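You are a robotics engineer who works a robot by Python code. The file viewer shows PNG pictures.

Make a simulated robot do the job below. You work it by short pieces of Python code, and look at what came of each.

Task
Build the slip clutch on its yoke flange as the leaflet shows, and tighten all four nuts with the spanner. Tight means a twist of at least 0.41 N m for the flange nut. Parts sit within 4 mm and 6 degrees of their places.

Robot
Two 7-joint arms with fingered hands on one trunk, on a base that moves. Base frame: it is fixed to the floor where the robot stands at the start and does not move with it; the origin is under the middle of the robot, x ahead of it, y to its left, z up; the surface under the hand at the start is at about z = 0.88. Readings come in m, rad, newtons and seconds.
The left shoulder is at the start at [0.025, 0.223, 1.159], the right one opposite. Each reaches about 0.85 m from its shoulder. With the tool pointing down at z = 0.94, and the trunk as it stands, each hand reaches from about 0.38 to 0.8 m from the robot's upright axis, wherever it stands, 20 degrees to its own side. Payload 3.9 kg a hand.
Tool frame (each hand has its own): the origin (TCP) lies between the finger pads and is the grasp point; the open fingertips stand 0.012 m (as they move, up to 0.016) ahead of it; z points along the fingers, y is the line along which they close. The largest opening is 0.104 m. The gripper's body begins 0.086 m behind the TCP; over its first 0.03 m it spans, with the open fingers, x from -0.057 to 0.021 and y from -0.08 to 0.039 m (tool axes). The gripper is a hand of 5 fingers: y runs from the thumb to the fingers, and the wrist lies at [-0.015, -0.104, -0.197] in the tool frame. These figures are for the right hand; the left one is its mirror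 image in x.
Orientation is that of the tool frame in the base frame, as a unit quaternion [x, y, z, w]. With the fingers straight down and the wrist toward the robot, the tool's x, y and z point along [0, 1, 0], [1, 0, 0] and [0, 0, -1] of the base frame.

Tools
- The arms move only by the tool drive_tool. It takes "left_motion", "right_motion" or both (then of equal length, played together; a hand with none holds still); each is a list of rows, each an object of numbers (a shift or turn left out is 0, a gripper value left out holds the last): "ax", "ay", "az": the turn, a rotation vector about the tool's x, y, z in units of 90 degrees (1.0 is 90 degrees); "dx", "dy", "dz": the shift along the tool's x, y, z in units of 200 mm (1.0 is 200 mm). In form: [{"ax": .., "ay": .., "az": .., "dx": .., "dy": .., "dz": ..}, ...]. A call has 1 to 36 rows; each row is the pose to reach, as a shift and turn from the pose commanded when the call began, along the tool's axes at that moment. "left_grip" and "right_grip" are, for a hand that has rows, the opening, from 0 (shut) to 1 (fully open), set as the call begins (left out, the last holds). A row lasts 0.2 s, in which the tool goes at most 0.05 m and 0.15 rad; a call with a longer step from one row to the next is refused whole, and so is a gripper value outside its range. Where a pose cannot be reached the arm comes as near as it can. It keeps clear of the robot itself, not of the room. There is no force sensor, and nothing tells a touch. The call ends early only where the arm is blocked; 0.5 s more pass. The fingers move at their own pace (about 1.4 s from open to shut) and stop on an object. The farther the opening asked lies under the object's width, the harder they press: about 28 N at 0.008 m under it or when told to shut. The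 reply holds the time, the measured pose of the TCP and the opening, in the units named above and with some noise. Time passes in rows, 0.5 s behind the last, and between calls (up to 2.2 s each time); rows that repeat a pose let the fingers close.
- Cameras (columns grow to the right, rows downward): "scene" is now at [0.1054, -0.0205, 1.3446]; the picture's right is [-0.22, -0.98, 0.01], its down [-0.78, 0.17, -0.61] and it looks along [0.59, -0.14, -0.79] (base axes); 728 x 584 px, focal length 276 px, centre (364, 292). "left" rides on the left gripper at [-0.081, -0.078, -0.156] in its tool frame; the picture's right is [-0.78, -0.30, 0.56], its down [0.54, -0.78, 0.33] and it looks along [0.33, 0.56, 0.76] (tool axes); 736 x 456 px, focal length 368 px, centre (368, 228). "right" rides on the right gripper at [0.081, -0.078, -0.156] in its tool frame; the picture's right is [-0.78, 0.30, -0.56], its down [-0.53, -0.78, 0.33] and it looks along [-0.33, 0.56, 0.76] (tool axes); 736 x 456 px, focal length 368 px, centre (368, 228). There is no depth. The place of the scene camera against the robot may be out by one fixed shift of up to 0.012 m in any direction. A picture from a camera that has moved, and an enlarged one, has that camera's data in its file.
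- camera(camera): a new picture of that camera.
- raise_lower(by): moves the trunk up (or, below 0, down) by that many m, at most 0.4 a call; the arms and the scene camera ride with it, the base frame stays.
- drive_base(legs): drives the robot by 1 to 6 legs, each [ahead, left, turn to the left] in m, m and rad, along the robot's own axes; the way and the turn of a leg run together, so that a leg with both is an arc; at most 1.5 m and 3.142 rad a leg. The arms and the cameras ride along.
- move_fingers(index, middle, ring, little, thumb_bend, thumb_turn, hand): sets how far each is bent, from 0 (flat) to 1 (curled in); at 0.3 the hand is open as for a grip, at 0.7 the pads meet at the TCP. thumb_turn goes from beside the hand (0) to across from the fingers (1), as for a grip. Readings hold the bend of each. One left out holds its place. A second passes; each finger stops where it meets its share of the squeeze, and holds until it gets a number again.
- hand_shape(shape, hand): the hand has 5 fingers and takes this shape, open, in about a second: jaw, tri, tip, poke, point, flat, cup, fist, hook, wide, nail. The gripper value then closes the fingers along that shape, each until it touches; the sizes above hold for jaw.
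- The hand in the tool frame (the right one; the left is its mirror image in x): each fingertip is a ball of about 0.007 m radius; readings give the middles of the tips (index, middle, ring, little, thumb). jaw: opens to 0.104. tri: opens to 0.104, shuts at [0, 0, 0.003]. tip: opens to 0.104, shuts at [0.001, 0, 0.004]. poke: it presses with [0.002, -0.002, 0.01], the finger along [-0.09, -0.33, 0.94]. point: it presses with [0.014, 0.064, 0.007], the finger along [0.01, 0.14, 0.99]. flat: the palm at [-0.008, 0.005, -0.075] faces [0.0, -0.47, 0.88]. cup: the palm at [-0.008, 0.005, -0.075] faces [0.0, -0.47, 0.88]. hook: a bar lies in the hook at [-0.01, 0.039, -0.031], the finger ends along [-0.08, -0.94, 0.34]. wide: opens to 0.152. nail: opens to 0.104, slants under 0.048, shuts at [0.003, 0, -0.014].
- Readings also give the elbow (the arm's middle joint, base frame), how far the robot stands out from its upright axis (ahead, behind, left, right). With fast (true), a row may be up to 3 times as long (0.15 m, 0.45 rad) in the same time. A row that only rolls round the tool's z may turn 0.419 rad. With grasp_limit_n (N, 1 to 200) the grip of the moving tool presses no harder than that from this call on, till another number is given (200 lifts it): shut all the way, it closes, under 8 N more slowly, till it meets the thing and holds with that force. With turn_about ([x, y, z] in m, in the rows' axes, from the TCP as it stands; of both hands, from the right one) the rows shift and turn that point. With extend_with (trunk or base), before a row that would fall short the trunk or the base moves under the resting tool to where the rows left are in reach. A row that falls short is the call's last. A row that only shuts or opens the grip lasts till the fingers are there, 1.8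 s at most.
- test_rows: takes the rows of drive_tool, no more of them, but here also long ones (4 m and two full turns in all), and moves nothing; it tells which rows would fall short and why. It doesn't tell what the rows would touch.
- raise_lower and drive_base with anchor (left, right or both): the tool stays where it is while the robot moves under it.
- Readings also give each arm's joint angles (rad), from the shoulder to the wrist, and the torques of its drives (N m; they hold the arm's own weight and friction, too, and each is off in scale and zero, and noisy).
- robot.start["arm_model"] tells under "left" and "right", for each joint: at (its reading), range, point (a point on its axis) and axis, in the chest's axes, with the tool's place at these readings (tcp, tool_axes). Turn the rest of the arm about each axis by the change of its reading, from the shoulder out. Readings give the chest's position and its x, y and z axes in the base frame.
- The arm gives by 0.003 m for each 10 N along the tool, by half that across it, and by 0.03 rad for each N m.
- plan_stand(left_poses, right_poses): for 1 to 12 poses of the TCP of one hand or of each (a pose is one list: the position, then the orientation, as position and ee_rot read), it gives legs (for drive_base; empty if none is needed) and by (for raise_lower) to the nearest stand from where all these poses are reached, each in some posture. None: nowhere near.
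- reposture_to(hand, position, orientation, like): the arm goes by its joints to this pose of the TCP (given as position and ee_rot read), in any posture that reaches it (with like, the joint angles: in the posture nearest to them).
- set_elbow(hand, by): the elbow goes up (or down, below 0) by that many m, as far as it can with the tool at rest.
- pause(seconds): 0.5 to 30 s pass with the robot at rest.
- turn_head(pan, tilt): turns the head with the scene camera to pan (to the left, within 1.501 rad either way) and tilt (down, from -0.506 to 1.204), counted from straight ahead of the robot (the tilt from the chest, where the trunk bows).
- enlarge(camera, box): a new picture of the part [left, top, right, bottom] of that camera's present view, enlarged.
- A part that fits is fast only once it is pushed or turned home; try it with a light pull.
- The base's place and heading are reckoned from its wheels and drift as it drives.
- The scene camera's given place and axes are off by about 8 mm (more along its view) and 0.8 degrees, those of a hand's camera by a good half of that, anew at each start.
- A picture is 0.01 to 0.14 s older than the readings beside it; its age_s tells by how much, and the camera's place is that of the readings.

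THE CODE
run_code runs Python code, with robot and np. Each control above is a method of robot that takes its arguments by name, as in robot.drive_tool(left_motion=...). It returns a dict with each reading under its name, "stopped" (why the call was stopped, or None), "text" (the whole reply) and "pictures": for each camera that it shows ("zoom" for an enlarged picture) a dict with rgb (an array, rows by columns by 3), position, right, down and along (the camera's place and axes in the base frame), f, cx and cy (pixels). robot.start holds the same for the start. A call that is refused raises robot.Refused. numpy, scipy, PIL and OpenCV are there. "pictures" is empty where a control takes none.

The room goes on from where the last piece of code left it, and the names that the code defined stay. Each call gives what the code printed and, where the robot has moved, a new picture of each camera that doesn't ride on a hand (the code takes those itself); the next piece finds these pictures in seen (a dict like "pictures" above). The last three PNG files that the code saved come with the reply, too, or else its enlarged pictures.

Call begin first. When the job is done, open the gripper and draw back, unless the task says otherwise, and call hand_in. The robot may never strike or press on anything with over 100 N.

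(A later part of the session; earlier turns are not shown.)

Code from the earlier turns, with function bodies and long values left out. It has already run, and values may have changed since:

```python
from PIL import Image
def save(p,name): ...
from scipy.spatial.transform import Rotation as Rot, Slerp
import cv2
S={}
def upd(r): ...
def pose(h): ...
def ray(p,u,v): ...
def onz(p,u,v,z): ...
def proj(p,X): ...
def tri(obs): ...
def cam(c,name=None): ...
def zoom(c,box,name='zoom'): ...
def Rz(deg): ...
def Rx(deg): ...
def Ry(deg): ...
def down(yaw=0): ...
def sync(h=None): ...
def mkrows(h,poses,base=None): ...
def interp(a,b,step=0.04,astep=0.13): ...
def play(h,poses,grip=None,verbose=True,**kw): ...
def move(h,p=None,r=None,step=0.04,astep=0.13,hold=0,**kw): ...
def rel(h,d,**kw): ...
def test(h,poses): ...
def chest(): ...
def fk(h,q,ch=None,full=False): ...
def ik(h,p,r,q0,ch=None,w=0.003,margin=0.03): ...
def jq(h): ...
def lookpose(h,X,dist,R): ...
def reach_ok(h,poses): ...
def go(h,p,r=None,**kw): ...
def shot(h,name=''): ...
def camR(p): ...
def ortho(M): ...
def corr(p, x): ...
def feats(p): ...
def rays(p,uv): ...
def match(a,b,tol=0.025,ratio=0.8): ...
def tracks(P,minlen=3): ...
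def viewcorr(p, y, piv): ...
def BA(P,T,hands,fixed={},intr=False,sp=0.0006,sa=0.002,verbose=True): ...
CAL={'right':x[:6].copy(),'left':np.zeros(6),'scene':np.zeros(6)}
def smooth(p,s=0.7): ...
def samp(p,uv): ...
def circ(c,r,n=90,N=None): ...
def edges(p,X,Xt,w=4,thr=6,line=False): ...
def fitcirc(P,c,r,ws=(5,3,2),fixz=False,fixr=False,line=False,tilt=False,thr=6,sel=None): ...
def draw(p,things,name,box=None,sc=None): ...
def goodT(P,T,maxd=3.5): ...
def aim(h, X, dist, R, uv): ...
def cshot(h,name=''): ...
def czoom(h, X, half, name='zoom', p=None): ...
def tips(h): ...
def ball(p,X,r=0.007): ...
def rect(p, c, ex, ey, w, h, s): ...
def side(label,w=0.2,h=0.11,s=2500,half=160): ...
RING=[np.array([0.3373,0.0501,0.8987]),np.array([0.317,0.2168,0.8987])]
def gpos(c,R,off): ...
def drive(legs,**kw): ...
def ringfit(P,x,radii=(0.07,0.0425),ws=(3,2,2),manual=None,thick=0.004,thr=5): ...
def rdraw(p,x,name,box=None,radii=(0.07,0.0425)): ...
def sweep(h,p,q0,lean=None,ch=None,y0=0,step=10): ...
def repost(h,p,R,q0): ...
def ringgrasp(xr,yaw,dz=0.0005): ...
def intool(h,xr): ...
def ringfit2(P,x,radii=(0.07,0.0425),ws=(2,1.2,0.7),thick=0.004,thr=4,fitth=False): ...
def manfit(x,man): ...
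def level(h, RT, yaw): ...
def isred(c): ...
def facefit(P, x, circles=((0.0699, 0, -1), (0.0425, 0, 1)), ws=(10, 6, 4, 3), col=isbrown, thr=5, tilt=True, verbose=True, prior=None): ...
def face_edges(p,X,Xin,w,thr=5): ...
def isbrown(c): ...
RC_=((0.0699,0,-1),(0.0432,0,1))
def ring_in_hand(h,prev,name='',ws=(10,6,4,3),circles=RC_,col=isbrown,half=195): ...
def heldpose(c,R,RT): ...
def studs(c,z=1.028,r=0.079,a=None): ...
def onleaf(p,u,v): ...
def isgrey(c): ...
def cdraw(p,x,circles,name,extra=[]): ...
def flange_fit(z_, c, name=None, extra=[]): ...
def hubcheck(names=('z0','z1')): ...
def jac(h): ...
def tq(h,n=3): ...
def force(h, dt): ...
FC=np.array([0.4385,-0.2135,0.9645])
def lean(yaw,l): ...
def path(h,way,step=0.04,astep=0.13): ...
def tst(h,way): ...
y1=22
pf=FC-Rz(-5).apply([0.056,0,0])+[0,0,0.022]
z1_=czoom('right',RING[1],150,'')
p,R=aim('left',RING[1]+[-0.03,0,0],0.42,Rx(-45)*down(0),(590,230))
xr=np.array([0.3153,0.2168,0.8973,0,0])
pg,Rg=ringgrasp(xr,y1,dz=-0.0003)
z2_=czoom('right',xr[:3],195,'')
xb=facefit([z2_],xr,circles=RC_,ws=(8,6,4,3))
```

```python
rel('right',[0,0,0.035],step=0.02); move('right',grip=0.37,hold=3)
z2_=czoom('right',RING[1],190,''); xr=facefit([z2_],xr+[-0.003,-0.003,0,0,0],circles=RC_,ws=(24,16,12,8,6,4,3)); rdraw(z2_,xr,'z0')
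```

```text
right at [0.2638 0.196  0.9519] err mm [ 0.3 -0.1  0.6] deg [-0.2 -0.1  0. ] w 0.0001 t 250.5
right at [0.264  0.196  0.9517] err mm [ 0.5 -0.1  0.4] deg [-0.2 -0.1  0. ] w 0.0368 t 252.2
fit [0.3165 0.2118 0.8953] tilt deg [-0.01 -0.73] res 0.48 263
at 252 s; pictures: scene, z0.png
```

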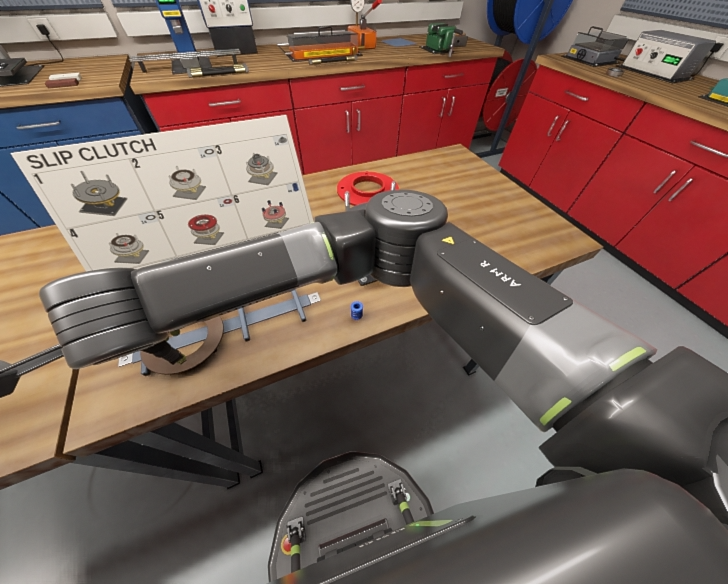

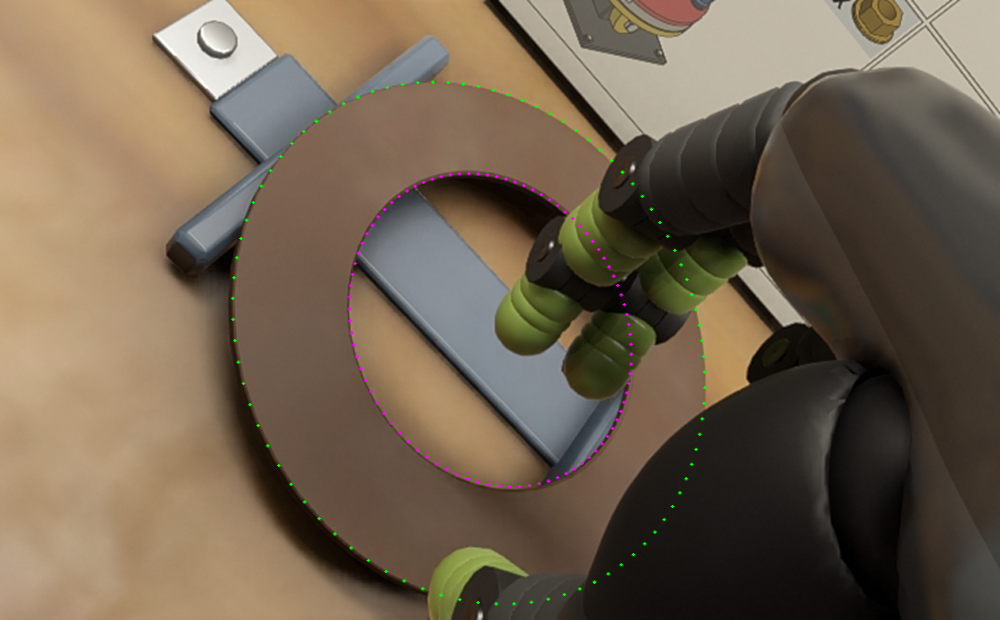

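```python
xr=np.array([0.3158,0.2118,0.8972,0,0]); y1=16
Rg=lean(y1,-6); mid=xr[:3]-Rz(y1).apply([0.056,0,0])+[0,0,-0.0021]
pg=gpos(mid,Rg,[0,-0.0003,0.0036])
go('right',pg+[0,0,0.02],Rg,step=0.015); go('right',pg,Rg,step=0.005,hold=1)
z2_=czoom('right',xr[:3],195,''); xb=facefit([z2_],xr,circles=RC_,ws=(8,6,4,3)); RT=intool('right',xb); rdraw(z2_,xb,'z0')
xb=facefit([z2_],xr,circles=RC_,ws=(8,6,4,3),tilt=False); RT=intool('right',xb)
```

```text
right at [0.2622 0.1959 0.9187] err mm [-0.4 -0.7  0.1] deg [ 0.1 -0.2  0.2] w 0.0368 t 253.2
right at [0.2633 0.1966 0.898 ] err mm [ 0.7  0.  -0.6] deg [ 0.2 -0.3  0.2] w 0.0368 t 254.5
fit [0.3162 0.2116 0.8967] tilt deg [-0.19 -0.93] res 0.26 236
ring centre in tool [-0.3855 54.8563 -4.1473] normal [ 0.0088 -0.1128 -0.9936]
  tip 0 above top -4.9 mm, radius 31.2
  tip 1 above top -4.5 mm, radius 30.7
  tip 4 above top 1.6 mm, radius 81.8
fit [0.3155 0.2116 0.8978] tilt deg [-0. -0.] res 0.5 233
ring centre in tool [-0.1057 54.0713 -5.0909] normal [ 0.0011 -0.0982 -0.9952]
  tip 0 above top -6.4 mm, radius 30.3
  tip 1 above top -5.9 mm, radius 30.0
  tip 4 above top -0.6 mm, radius 81.1
at 255 s; pictures: scene, z0.png
```

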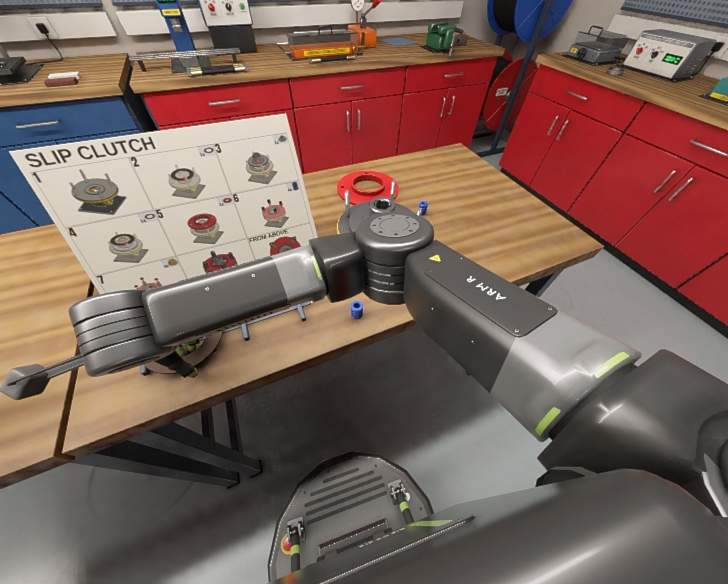

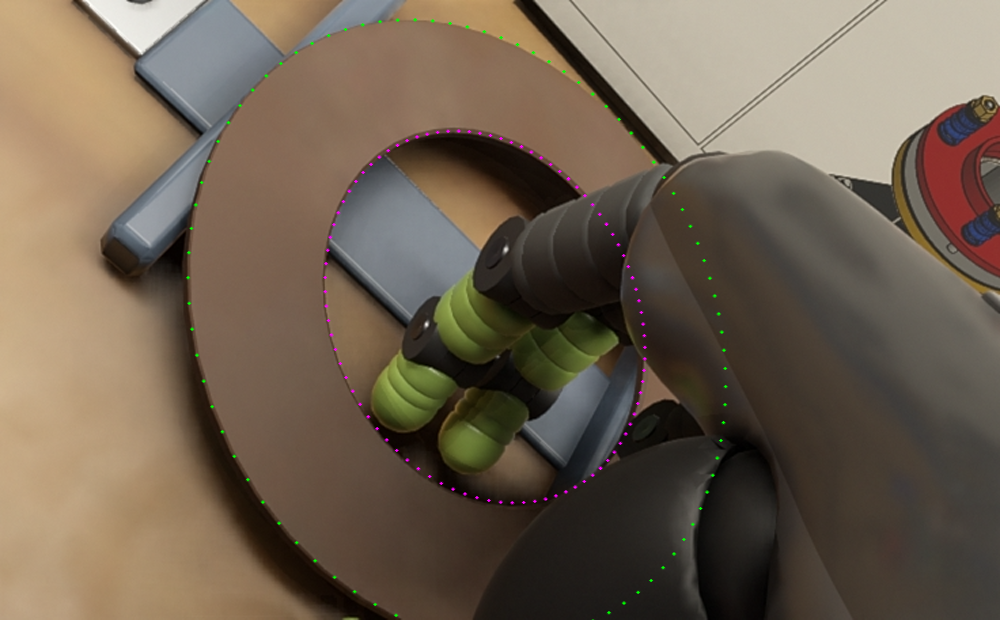

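```python
move('right',grip=0.0,hold=8,grasp_limit_n=5); print(S['right_fingertips'])
xa,RT,zr=ring_in_hand('right',RT,'',ws=(14,10,6,4,3))
move('right',grip=0.0,hold=3,grasp_limit_n=9)
xa,RT,zr=ring_in_hand('right',RT,'z0',ws=(14,10,6,4,3))
for i in range(2):
    rel('right',[0,0,0.004],step=0.002)
    xa,RT,zr=ring_in_hand('right',RT,f'z{i+1}',ws=(14,10,6,4,3))
```

```text
right at [0.2632 0.1966 0.8978] err mm [ 0.6  0.  -0.8] deg [ 0.1 -0.2  0.2] w 0.0202 t 256.9
[[0.0093, 0.0176, 0.0033], [-0.0079, 0.018, 0.0032], [-0.0251, -0.0048, -0.0643], [-0.0372, -0.0061, -0.0684], [0.0003, -0.0201, 0.0033]]
fit [0.3173 0.2141 0.8968] tilt deg [ 0.21 -0.54] res 0.45 269
ring centre in tool [ 1.7516 56.6299 -4.7451] normal [ 0.0006 -0.111  -0.9938]
  tip 0 above top -3.7 mm, radius 40.4
  tip 1 above top -3.6 mm, radius 40.4
  tip 4 above top 0.5 mm, radius 77.2
right at [0.2632 0.1965 0.8978] err mm [ 0.6 -0.1 -0.8] deg [-0.  -0.2  0.2] w 0.0159 t 258.2
fit [0.3068 0.2239 0.917 ] tilt deg [2.33 9.96] res 1.24 130
ring centre in tool [ 14.1312  47.2946 -24.1768] normal [-0.0882  0.0542 -0.9946]
  tip 0 above top -28.3 mm, radius 35.2
  tip 1 above top -26.6 mm, radius 43.5
  tip 4 above top -27.9 mm, radius 60.1
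right at [0.2639 0.197  0.9033] err mm [1.3 0.4 0.7] deg [-0.  -0.2  0.2] w 0.0117 t 259.0
fit [0.3016 0.225  0.9235] tilt deg [ 2.66 11.97] res 1.25 139
ring centre in tool [ 16.3416  41.7644 -24.5563] normal [-0.1033  0.0862 -0.9909]
  tip 0 above top -30.4 mm, radius 30.9
  tip 1 above top -27.1 mm, radius 41.5
  tip 4 above top -29.5 mm, radius 54.8
right at [0.2627 0.1965 0.9075] err mm [ 0.1 -0.1  0.9] deg [-0.  -0.2  0.2] w 0.0096 t 259.9
fit [0.3026 0.2254 0.9263] tilt deg [-1.   14.21] res 1.19 110
ring centre in tool [ 16.6023  44.2524 -23.3875] normal [-0.053   0.141  -0.9886]
  tip 0 above top -30.4 mm, radius 33.7
  tip 1 above top -28.3 mm, radius 42.0
  tip 4 above top -30.6 mm, radius 50.7
at 260 s; pictures: scene, z0.png, z1.png, z2.png
```

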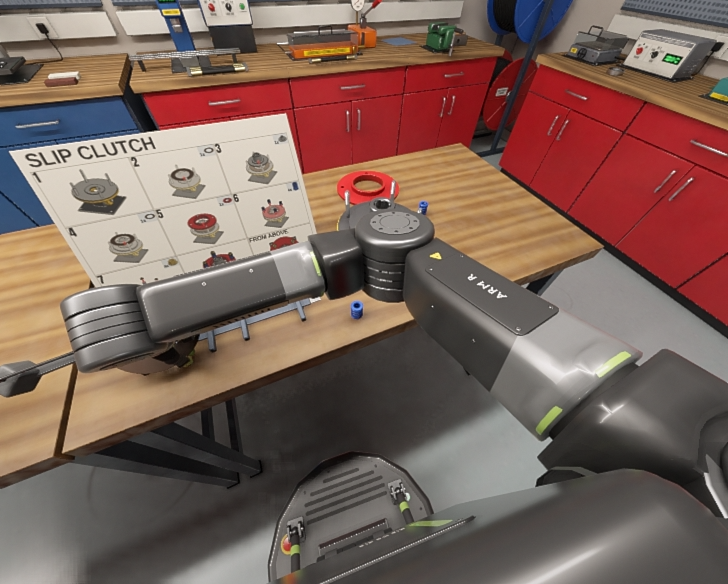

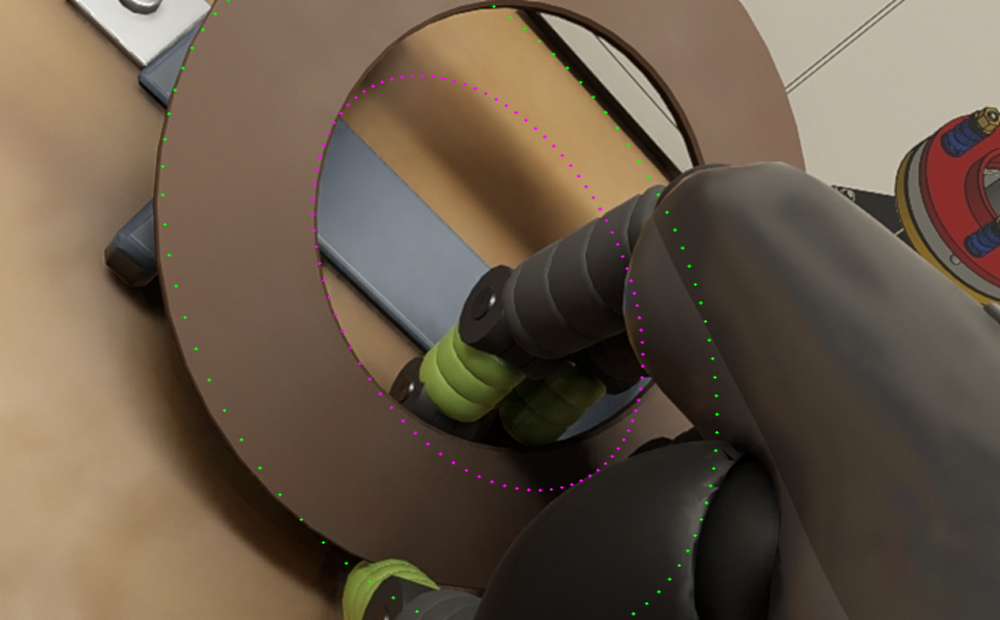

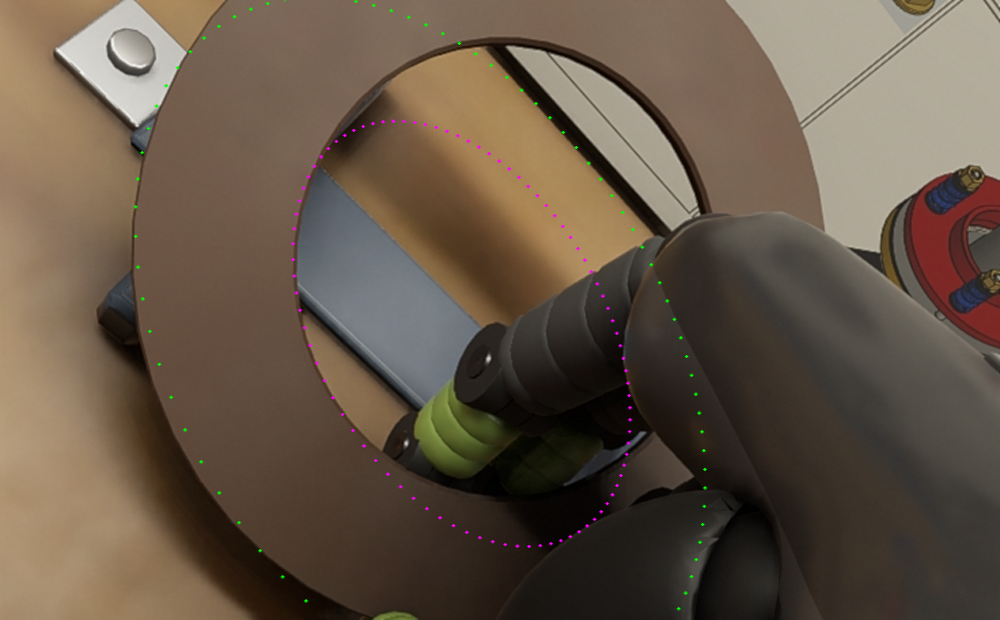

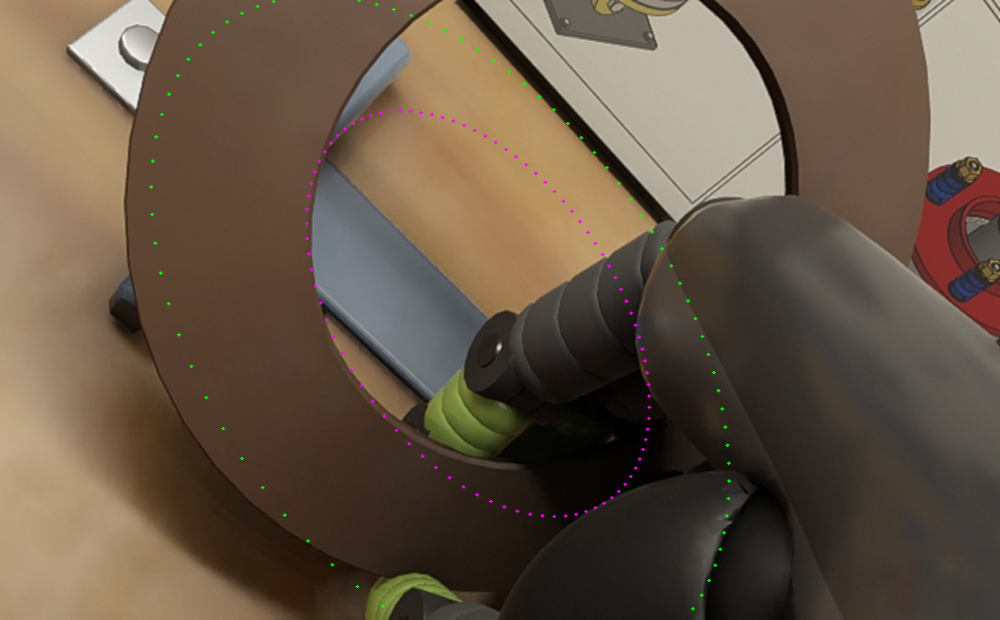

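```python
qr=cshot('right','z0'); print(S['right_width'],S['right_fingertips'])
ql=cshot('left','z1'); zl=czoom('left',xr[:3]+[-0.03,0,0.02],110,'z2',ql)
```

```text
0.0096 [[0.0091, 0.0078, 0.0026], [-0.009, 0.0083, 0.0015], [-0.0254, -0.0036, -0.0647], [-0.0375, -0.0052, -0.0698], [0.0006, -0.0072, 0.0011]]
at 260 s; pictures: z0.png, z1.png, z2.png
```

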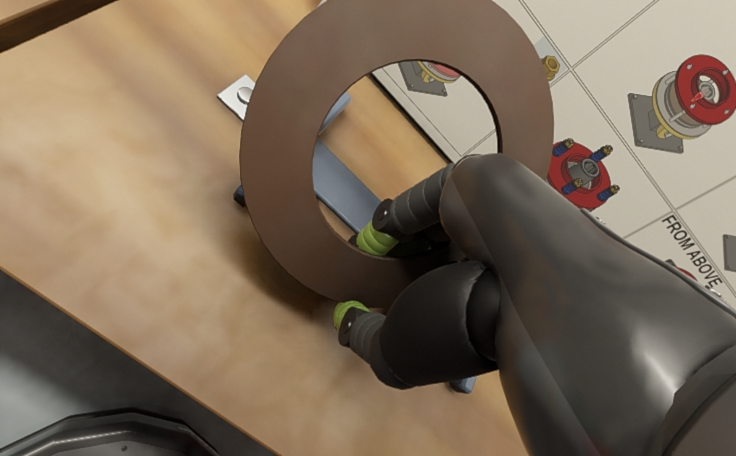

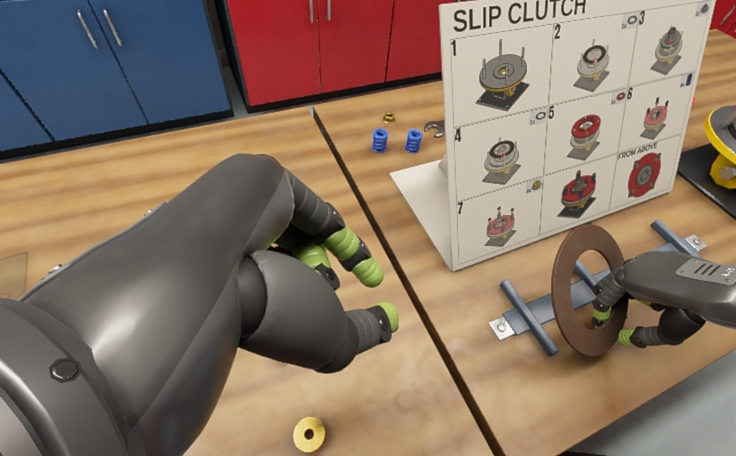

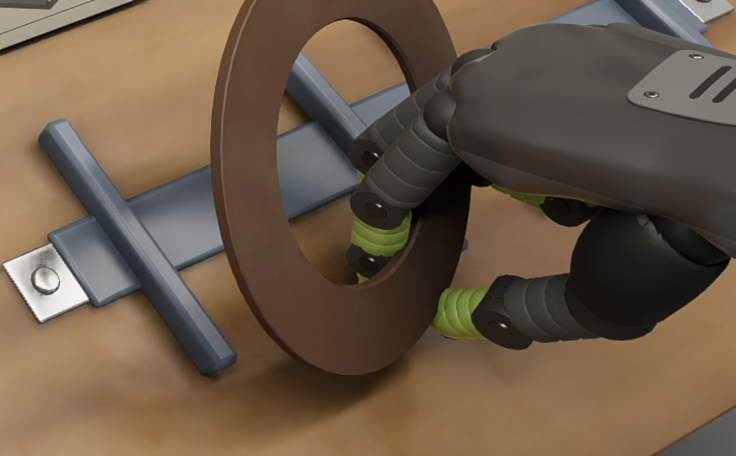

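```python
move('right',pg+[0,0,0.0],step=0.002)
ims=[]
for g in(0.08,0.12,0.16,0.20,0.24,0.28,0.34):
    move('right',grip=g,hold=2,grasp_limit_n=5,verbose=False); z_=czoom('left',xr[:3]+[-0.02,0,0.02],110,'',ql); im=cv2.resize(z_['rgb'],None,fx=0.5,fy=0.5); cv2.putText(im,'%.4f'%S['right_width'],(5,18),0,0.6,(255,255,255),2); ims.append(im); print(g,S['right_width'],np.array(S['right_fingertips'])[[0,1,4],1])
ims.append(ims[-1]*0)
Image.fromarray(np.vstack([np.hstack(ims[i:i+2]) for i in range(0,8,2)])).save('z0.png')
```

```text
right at [0.2622 0.1974 0.8995] err mm [-0.4  0.8  0.9] deg [ 0.1 -0.2  0.2] w 0.0042 t 261.2
0.08 0.009 [ 0.0067  0.0074 -0.0079]
0.12 0.0103 [ 0.0088  0.0094 -0.0095]
0.16 0.0166 [ 0.0152  0.016  -0.0154]
0.2 0.0207 [ 0.0167  0.0176 -0.0184]
0.24 0.0248 [ 0.0181  0.0212 -0.0215]
0.28 0.0288 [ 0.0207  0.0226 -0.023 ]
0.34 0.0342 [ 0.0241  0.0248 -0.0255]
at 269 s; pictures: scene, z0.png
```

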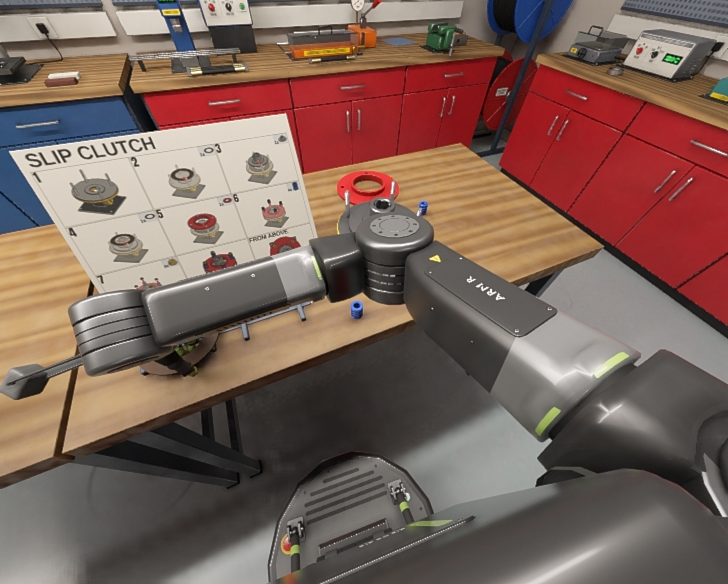

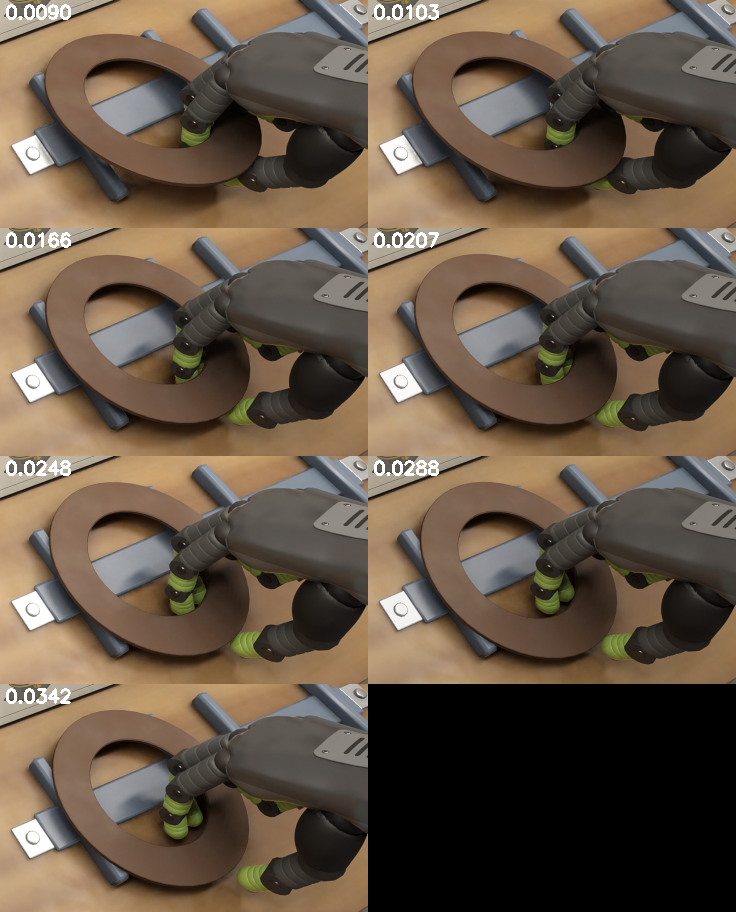

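```python
move('right',grip=0.37,hold=1); rel('right',[0,0,0.04],step=0.01)
p,R=aim('left',RING[1]+[-0.03,0,0],0.40,Rx(-52)*down(10),(590,230)); print(p)
go('left',p+[0,0,0.01],R)
z2_=czoom('right',xr[:3],200,''); ql=cshot('left',''); zl=czoom('left',xr[:3],100,'',ql)
xa=facefit([z2_],xr+[0.005,0,0,0,0],circles=RC_,ws=(30,20,16,12,8,6,4,3)); rdraw(z2_,xa,'z0')
xb=facefit([zl],xa,circles=RC_,ws=(16,12,8,6,4,3)); rdraw(zl,xb,'z1');
```

```text
right at [0.2626 0.1974 0.8993] err mm [-0.   0.8  0.7] deg [ 0.2 -0.3  0.2] w 0.0381 t 269.7
right at [0.2645 0.197  0.9394] err mm [1.9 0.4 0.8] deg [ 0.2 -0.3  0.2] w 0.038 t 270.9
[0.2144 0.4608 0.9417]
left at [0.216  0.4633 0.9511] err mm [ 1.6  2.5 -0.6] deg [ 0.2  0.1 -0.3] w 0.0116 t 272.8
fit [0.3134 0.2182 0.8961] tilt deg [ 0.01 -0.12] res 0.41 293
fit [0.3145 0.2177 0.8967] tilt deg [-0.02 -0.13] res 0.53 330
at 273 s; pictures: scene, z0.png, z1.png
```

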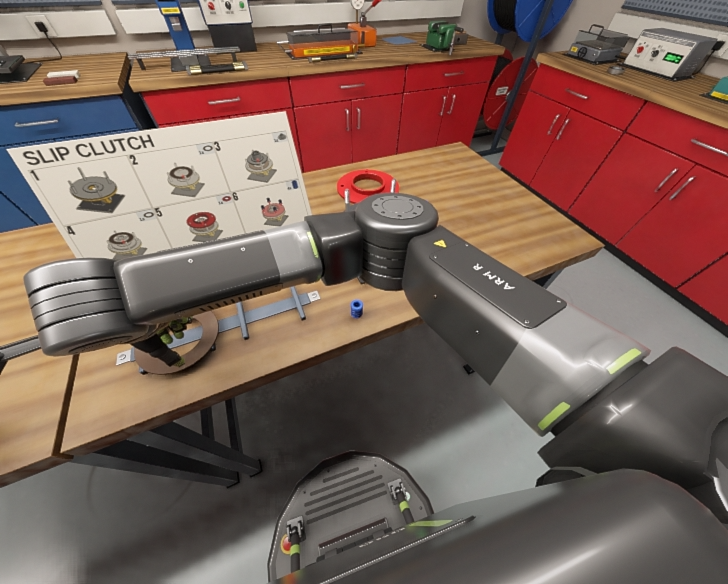

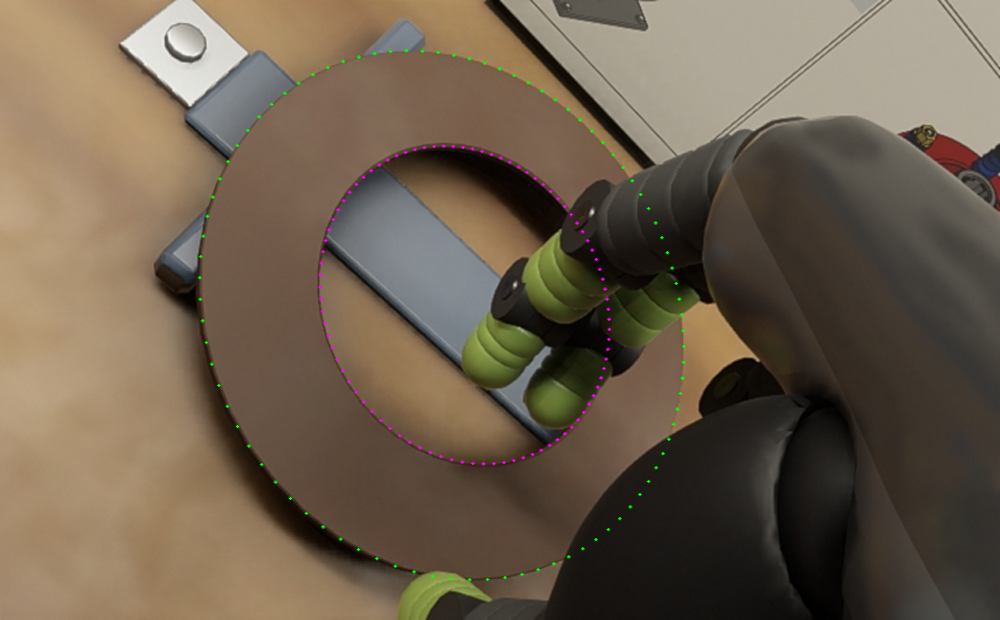

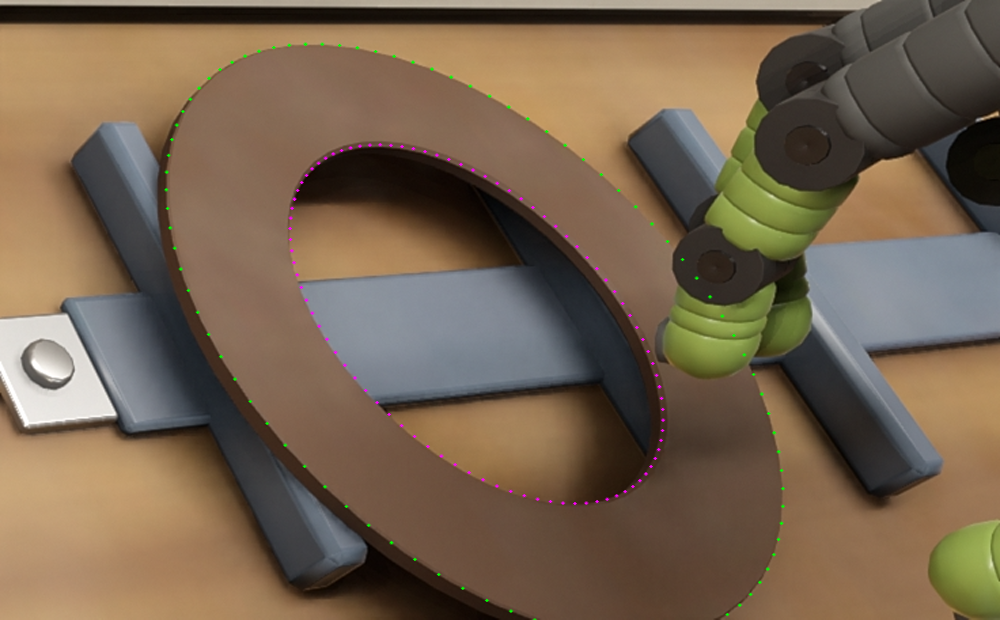

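```python
xr=np.array([0.3138,0.218,0.8966,0,0]); y1=10
Rg=lean(y1,-2.5); mid=xr[:3]-Rz(y1).apply([0.056,0,0])+[0,0,-0.002]
pg=gpos(mid,Rg,[0,-0.0003,0.0036])
go('right',pg+[0,0,0.015],Rg,step=0.015); go('right',pg,Rg,step=0.004,hold=1)
z2_=czoom('right',xr[:3],195,''); xb=facefit([z2_],xr,circles=RC_,ws=(8,6,4,3)); RT=intool('right',xb)
xb=facefit([z2_],xr,circles=RC_,ws=(8,6,4,3),tilt=False); RT=intool('right',xb)
ql=cshot('left',''); zl=czoom('left',xr[:3]+[-0.015,0,0],110,'',ql); xc=facefit([zl],xr,circles=RC_,ws=(8,6,4,3)); intool('right',xc)
zl2=czoom('left',mid,50,'',ql); N=Rot.from_rotvec([xc[3],xc[4],0])
draw(zl2,[circ(xc[:3],r_,360,N) for r_ in(0.07,0.0432)]+[ball(zl2,X,r_) for X,r_ in zip(tips('right')[[0,4]],(0.007,0.008))],'z0');
```

```text
right at [0.259  0.2061 0.9125] err mm [-0.1 -2.3 -0.7] deg [ 0.1 -0.1  0.1] w 0.038 t 273.7
right at [0.2573 0.209  0.8985] err mm [-1.8  0.6  0.3] deg [ 0.1 -0.1  0.1] w 0.038 t 274.9
fit [0.3141 0.2168 0.8969] tilt deg [-0.31 -0.19] res 0.35 249
ring centre in tool [-2.3422 57.3184 -0.8812] normal [ 0.0069 -0.0448 -0.999 ]
  tip 0 above top -3.9 mm, radius 33.4
  tip 1 above top -3.0 mm, radius 31.6
  tip 4 above top 0.4 mm, radius 85.1
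fit [0.3139 0.2168 0.8971] tilt deg [-0. -0.] res 0.38 246
ring centre in tool [-2.2462 57.0969 -1.0429] normal [ 0.0009 -0.0425 -0.9991]
  tip 0 above top -4.2 mm, radius 33.2
  tip 1 above top -3.2 mm, radius 31.4
  tip 4 above top 0.1 mm, radius 84.9
fit [0.3144 0.2177 0.8966] tilt deg [-0.01 -0.15] res 0.46 336
ring centre in tool [-1.506  57.7859 -0.5928] normal [ 0.0015 -0.045  -0.999 ]
  tip 0 above top -3.6 mm, radius 33.6
  tip 1 above top -2.7 mm, radius 32.2
  tip 4 above top 0.8 mm, radius 85.6
at 275 s; pictures: scene, z0.png
```

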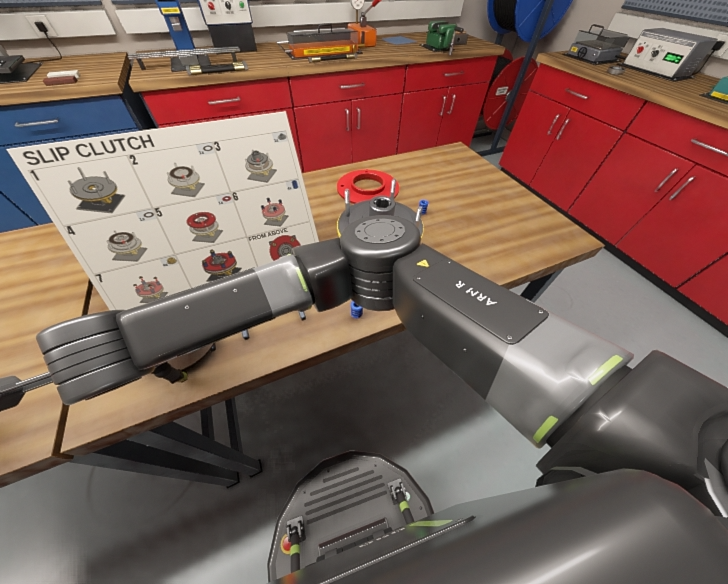

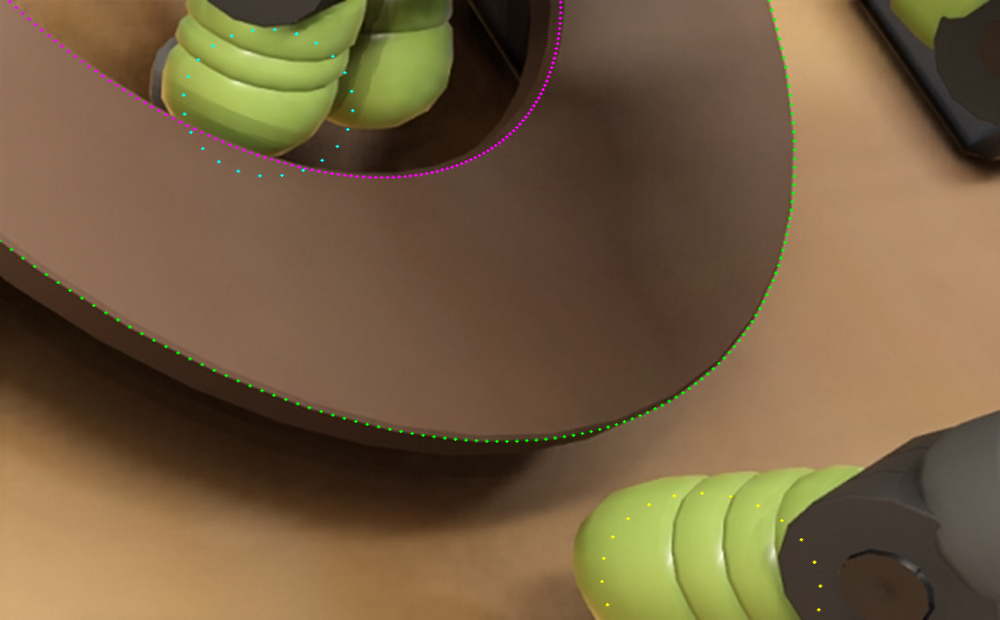

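```python
rel('right',[0,-0.001,-0.0005],verbose=False)
move('right',grip=0.0,hold=8,grasp_limit_n=6); print(S['right_fingertips'])
xa,RT,zr=ring_in_hand('right',RT,'',ws=(14,10,6,4,3))
for i in range(3):
    rel('right',[0,0,0.004],step=0.002)
    xa,RT,zr=ring_in_hand('right',RT,f'z{i}',ws=(14,10,6,4,3))
    if abs(RT[1][1])>0.15: break
```

```text
right at [0.2587 0.2063 0.8981] err mm [-0.4 -1.1  0.4] deg [-0.   0.   0.1] w 0.0213 t 278.2
[[0.0086, 0.0159, 0.005], [-0.0091, 0.0179, 0.0042], [-0.0261, -0.0047, -0.0654], [-0.0368, -0.0048, -0.0708], [0.0, -0.0216, 0.0037]]
fit [0.3118 0.2182 0.8997] tilt deg [-0.55 -0.05] res 0.46 277
ring centre in tool [ 2.3549 54.2496 -4.0033] normal [ 0.0092 -0.0432 -0.999 ]
  tip 0 above top -7.3 mm, radius 39.2
  tip 1 above top -6.7 mm, radius 38.4
  tip 4 above top -4.4 mm, radius 76.1
right at [0.2587 0.2076 0.9014] err mm [-0.4  0.2 -0.3] deg [-0.   0.   0.1] w 0.0213 t 278.9
fit [0.3099 0.2176 0.9031] tilt deg [-1.25  0.4 ] res 0.43 279
ring centre in tool [ 0.7904 52.0466 -3.9499] normal [ 0.0198 -0.0333 -0.9992]
  tip 0 above top -7.6 mm, radius 37.3
  tip 1 above top -7.2 mm, radius 35.8
  tip 4 above top -5.2 mm, radius 73.9
right at [0.2592 0.2069 0.9048] err mm [ 0.1 -0.5 -0.9] deg [-0.   0.   0.1] w 0.0213 t 279.8
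fit [0.3122 0.2189 0.9055] tilt deg [-1.22  0.43] res 0.45 271
ring centre in tool [ 2.5314 54.198  -3.138 ] normal [ 0.0193 -0.0328 -0.9993]
  tip 0 above top -6.8 mm, radius 39.0
  tip 1 above top -6.4 mm, radius 38.3
  tip 4 above top -4.4 mm, radius 76.0
right at [0.2589 0.2065 0.9091] err mm [-0.2 -0.9 -0.6] deg [ 0.1 -0.1  0.2] w 0.0222 t 280.5
fit [0.3113 0.2187 0.9081] tilt deg [ 1.86 -0.13] res 0.52 278
ring centre in tool [ 2.6977 53.7751 -1.3331] normal [-0.0307 -0.0505 -0.9983]
  tip 0 above top -3.9 mm, radius 39.3
  tip 1 above top -3.4 mm, radius 38.0
  tip 4 above top -0.2 mm, radius 75.2
at 281 s; pictures: scene, z0.png, z1.png, z2.png
```

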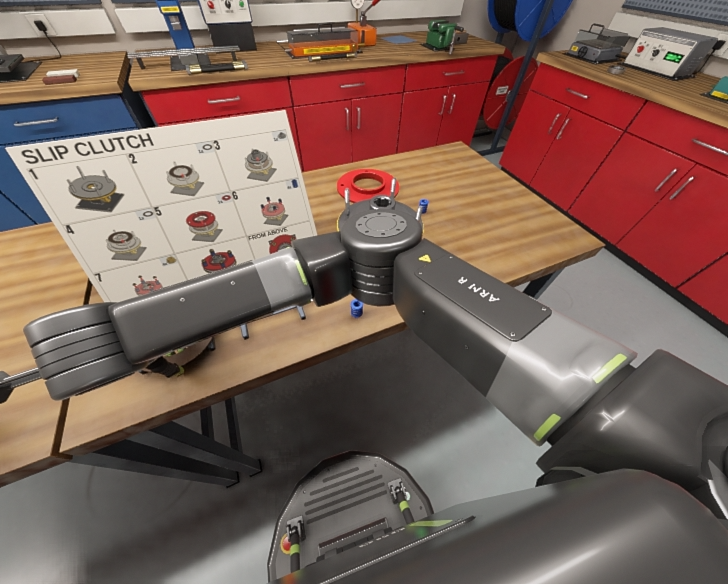

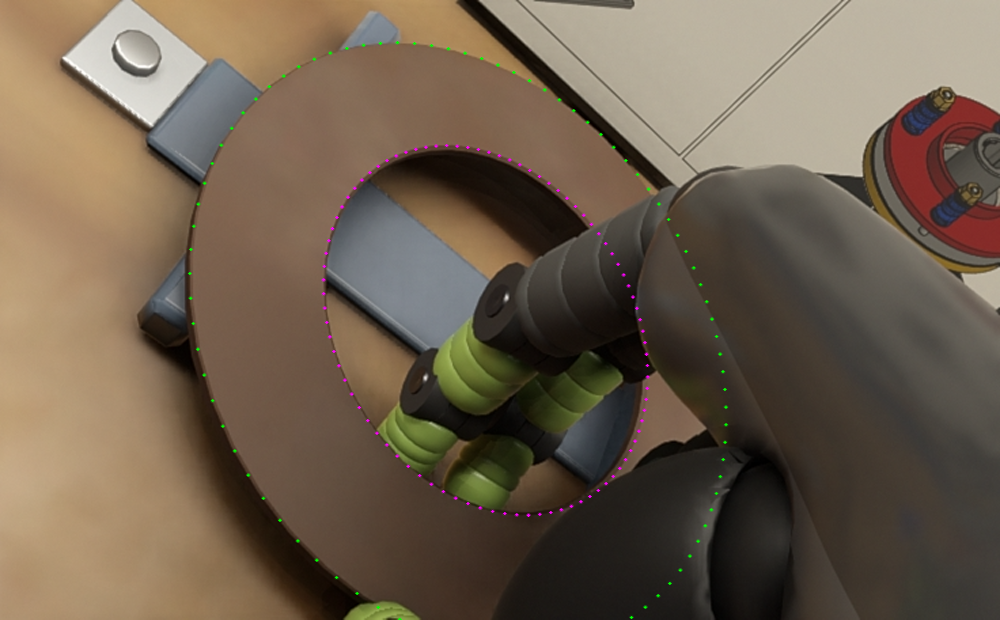

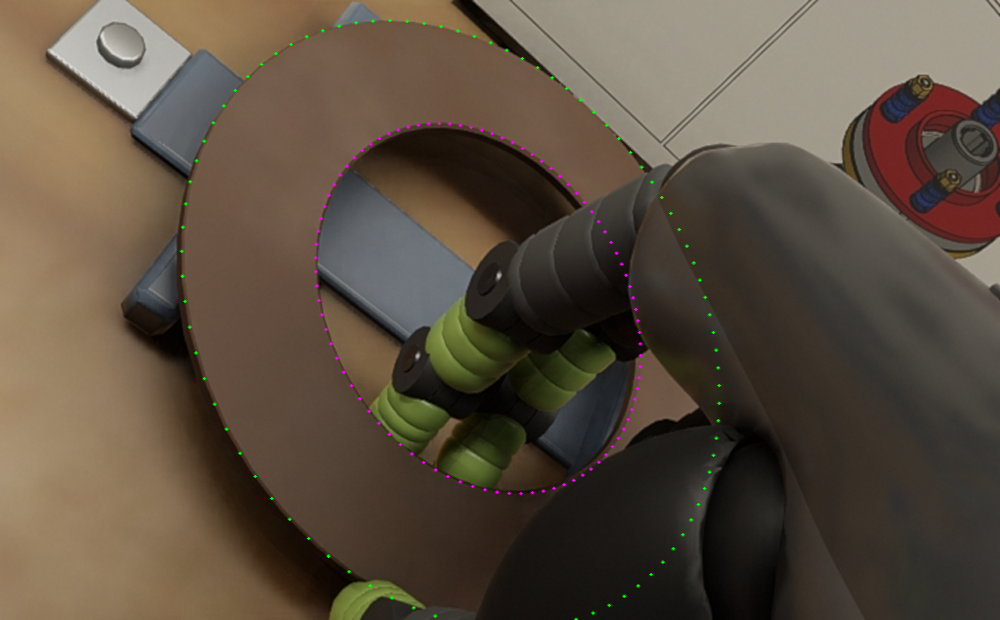

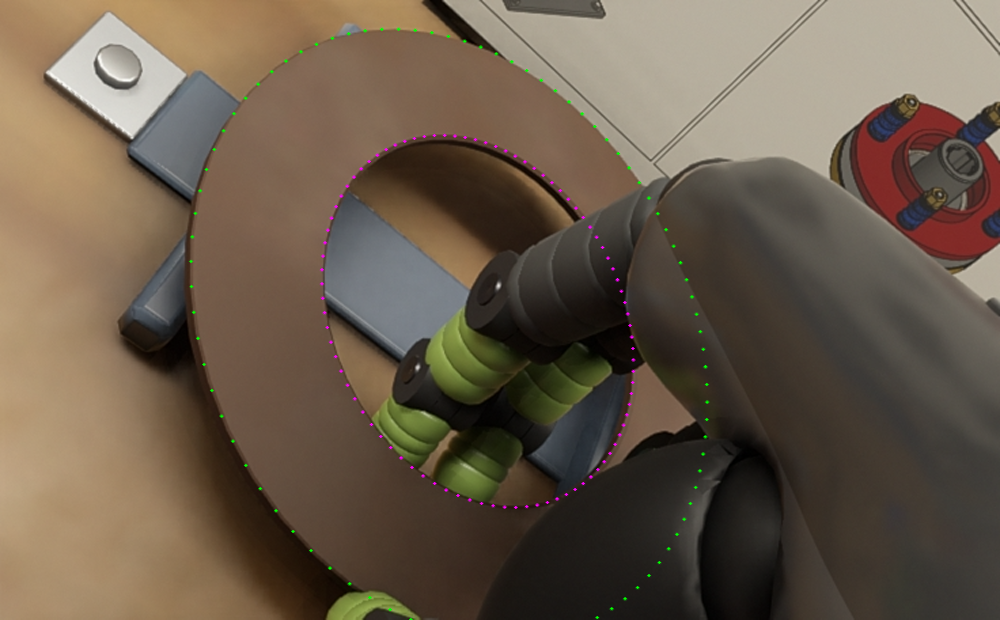

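```python
BOX=[170,110,570,358]
def fixz(h,box=BOX):
    z=dict(zoom(h,box,'')); z['h']=h; z['zoom']=True; return corr(z,CAL[h])
a=fixz('right'); upd(robot.pause(seconds=6)); b=fixz('right')
ga=cv2.cvtColor(a['rgb'],cv2.COLOR_RGB2GRAY); gb=cv2.cvtColor(b['rgb'],cv2.COLOR_RGB2GRAY)
Image.fromarray(np.dstack([ga,gb,gb])).resize((1104,684)).save('z0.png')
for z_ in(a,b): intool('right',facefit([z_],xa,circles=RC_,ws=(8,6,4,3)))
print(S['right_width'])
```

```text
fit [0.311  0.2188 0.9085] tilt deg [ 2.22 -0.05] res 0.44 233
ring centre in tool [ 2.7074 53.4302 -1.6889] normal [-0.0383 -0.0518 -0.9979]
  tip 0 above top -4.3 mm, radius 39.0
  tip 1 above top -3.6 mm, radius 37.7
  tip 4 above top -0.7 mm, radius 74.4
fit [0.3101 0.2196 0.9101] tilt deg [1.35 0.62] res 0.31 229
ring centre in tool [ 3.6796 52.6293 -3.245 ] normal [-0.0254 -0.0375 -0.999 ]
  tip 0 above top -6.3 mm, radius 38.0
  tip 1 above top -5.8 mm, radius 37.3
  tip 4 above top -3.4 mm, radius 73.7
0.0222
at 287 s; pictures: scene, z0.png
```

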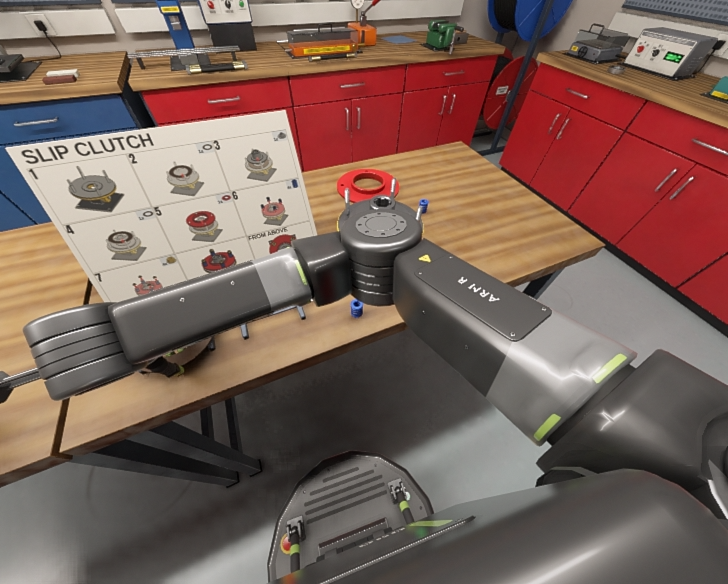

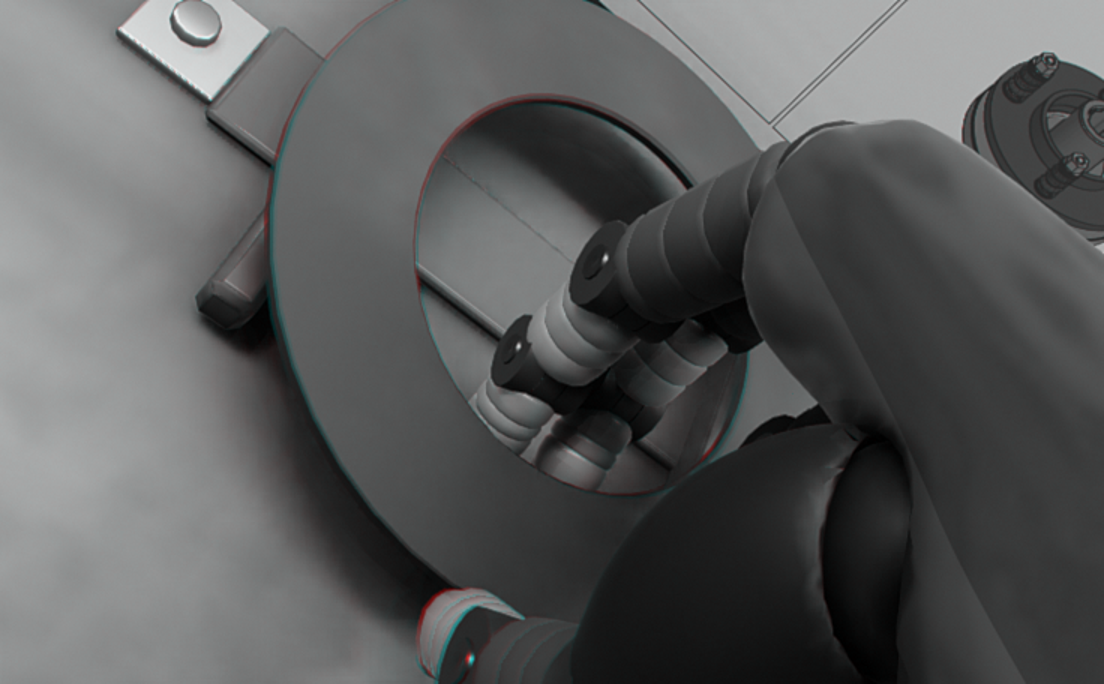

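```python
RT=(np.array([0.003,0.0535,-0.002]),np.array([-0.02,-0.044,-0.9988]))
R1=level('right',RT,y1); R2=level('right',RT,-5)
def smooth_path(h,way,vmax=0.018,amax=0.06):
    ps=path(h,way,0.001,0.004); n=len(ps); per=int(vmax/0.001); out=[]; i=0; v=3
    while i<n-1:
        v=min(per,v+4,max(3,int(np.sqrt(2*4*(n-1-i))))); i=min(n-1,i+v); out.append(ps[i])
    return out
ps=smooth_path('right',[(heldpose([0.312,0.2,0.925],R1,RT),R1),(heldpose([0.33,0.04,0.935],R1,RT),R1),(heldpose([0.34,-0.02,1.055],R1,RT),R1),(heldpose([FC[0],FC[1],1.055],R2,RT),R2)])
print(len(ps),test('right',ps[:36]).split('\n')[0])
play('right',ps)
xa,RT2,zr=ring_in_hand('right',RT,'z0')
```

```text
32 every row is in reach
right at [ 0.3852 -0.2122  1.0554] err mm [ 0.3 -0.4 -0. ] deg [0.1 0.1 0.1] w 0.0215 t 293.3
fit [ 0.4396 -0.2156  1.0539] tilt deg [0.78 0.59] res 0.52 264
ring centre in tool [ 1.2653 54.5198 -1.072 ] normal [-0.0317 -0.0358 -0.9989]
  tip 0 above top -4.0 mm, radius 38.0
  tip 1 above top -3.6 mm, radius 38.3
  tip 4 above top -1.7 mm, radius 74.6
at 293 s; pictures: scene, z0.png
```

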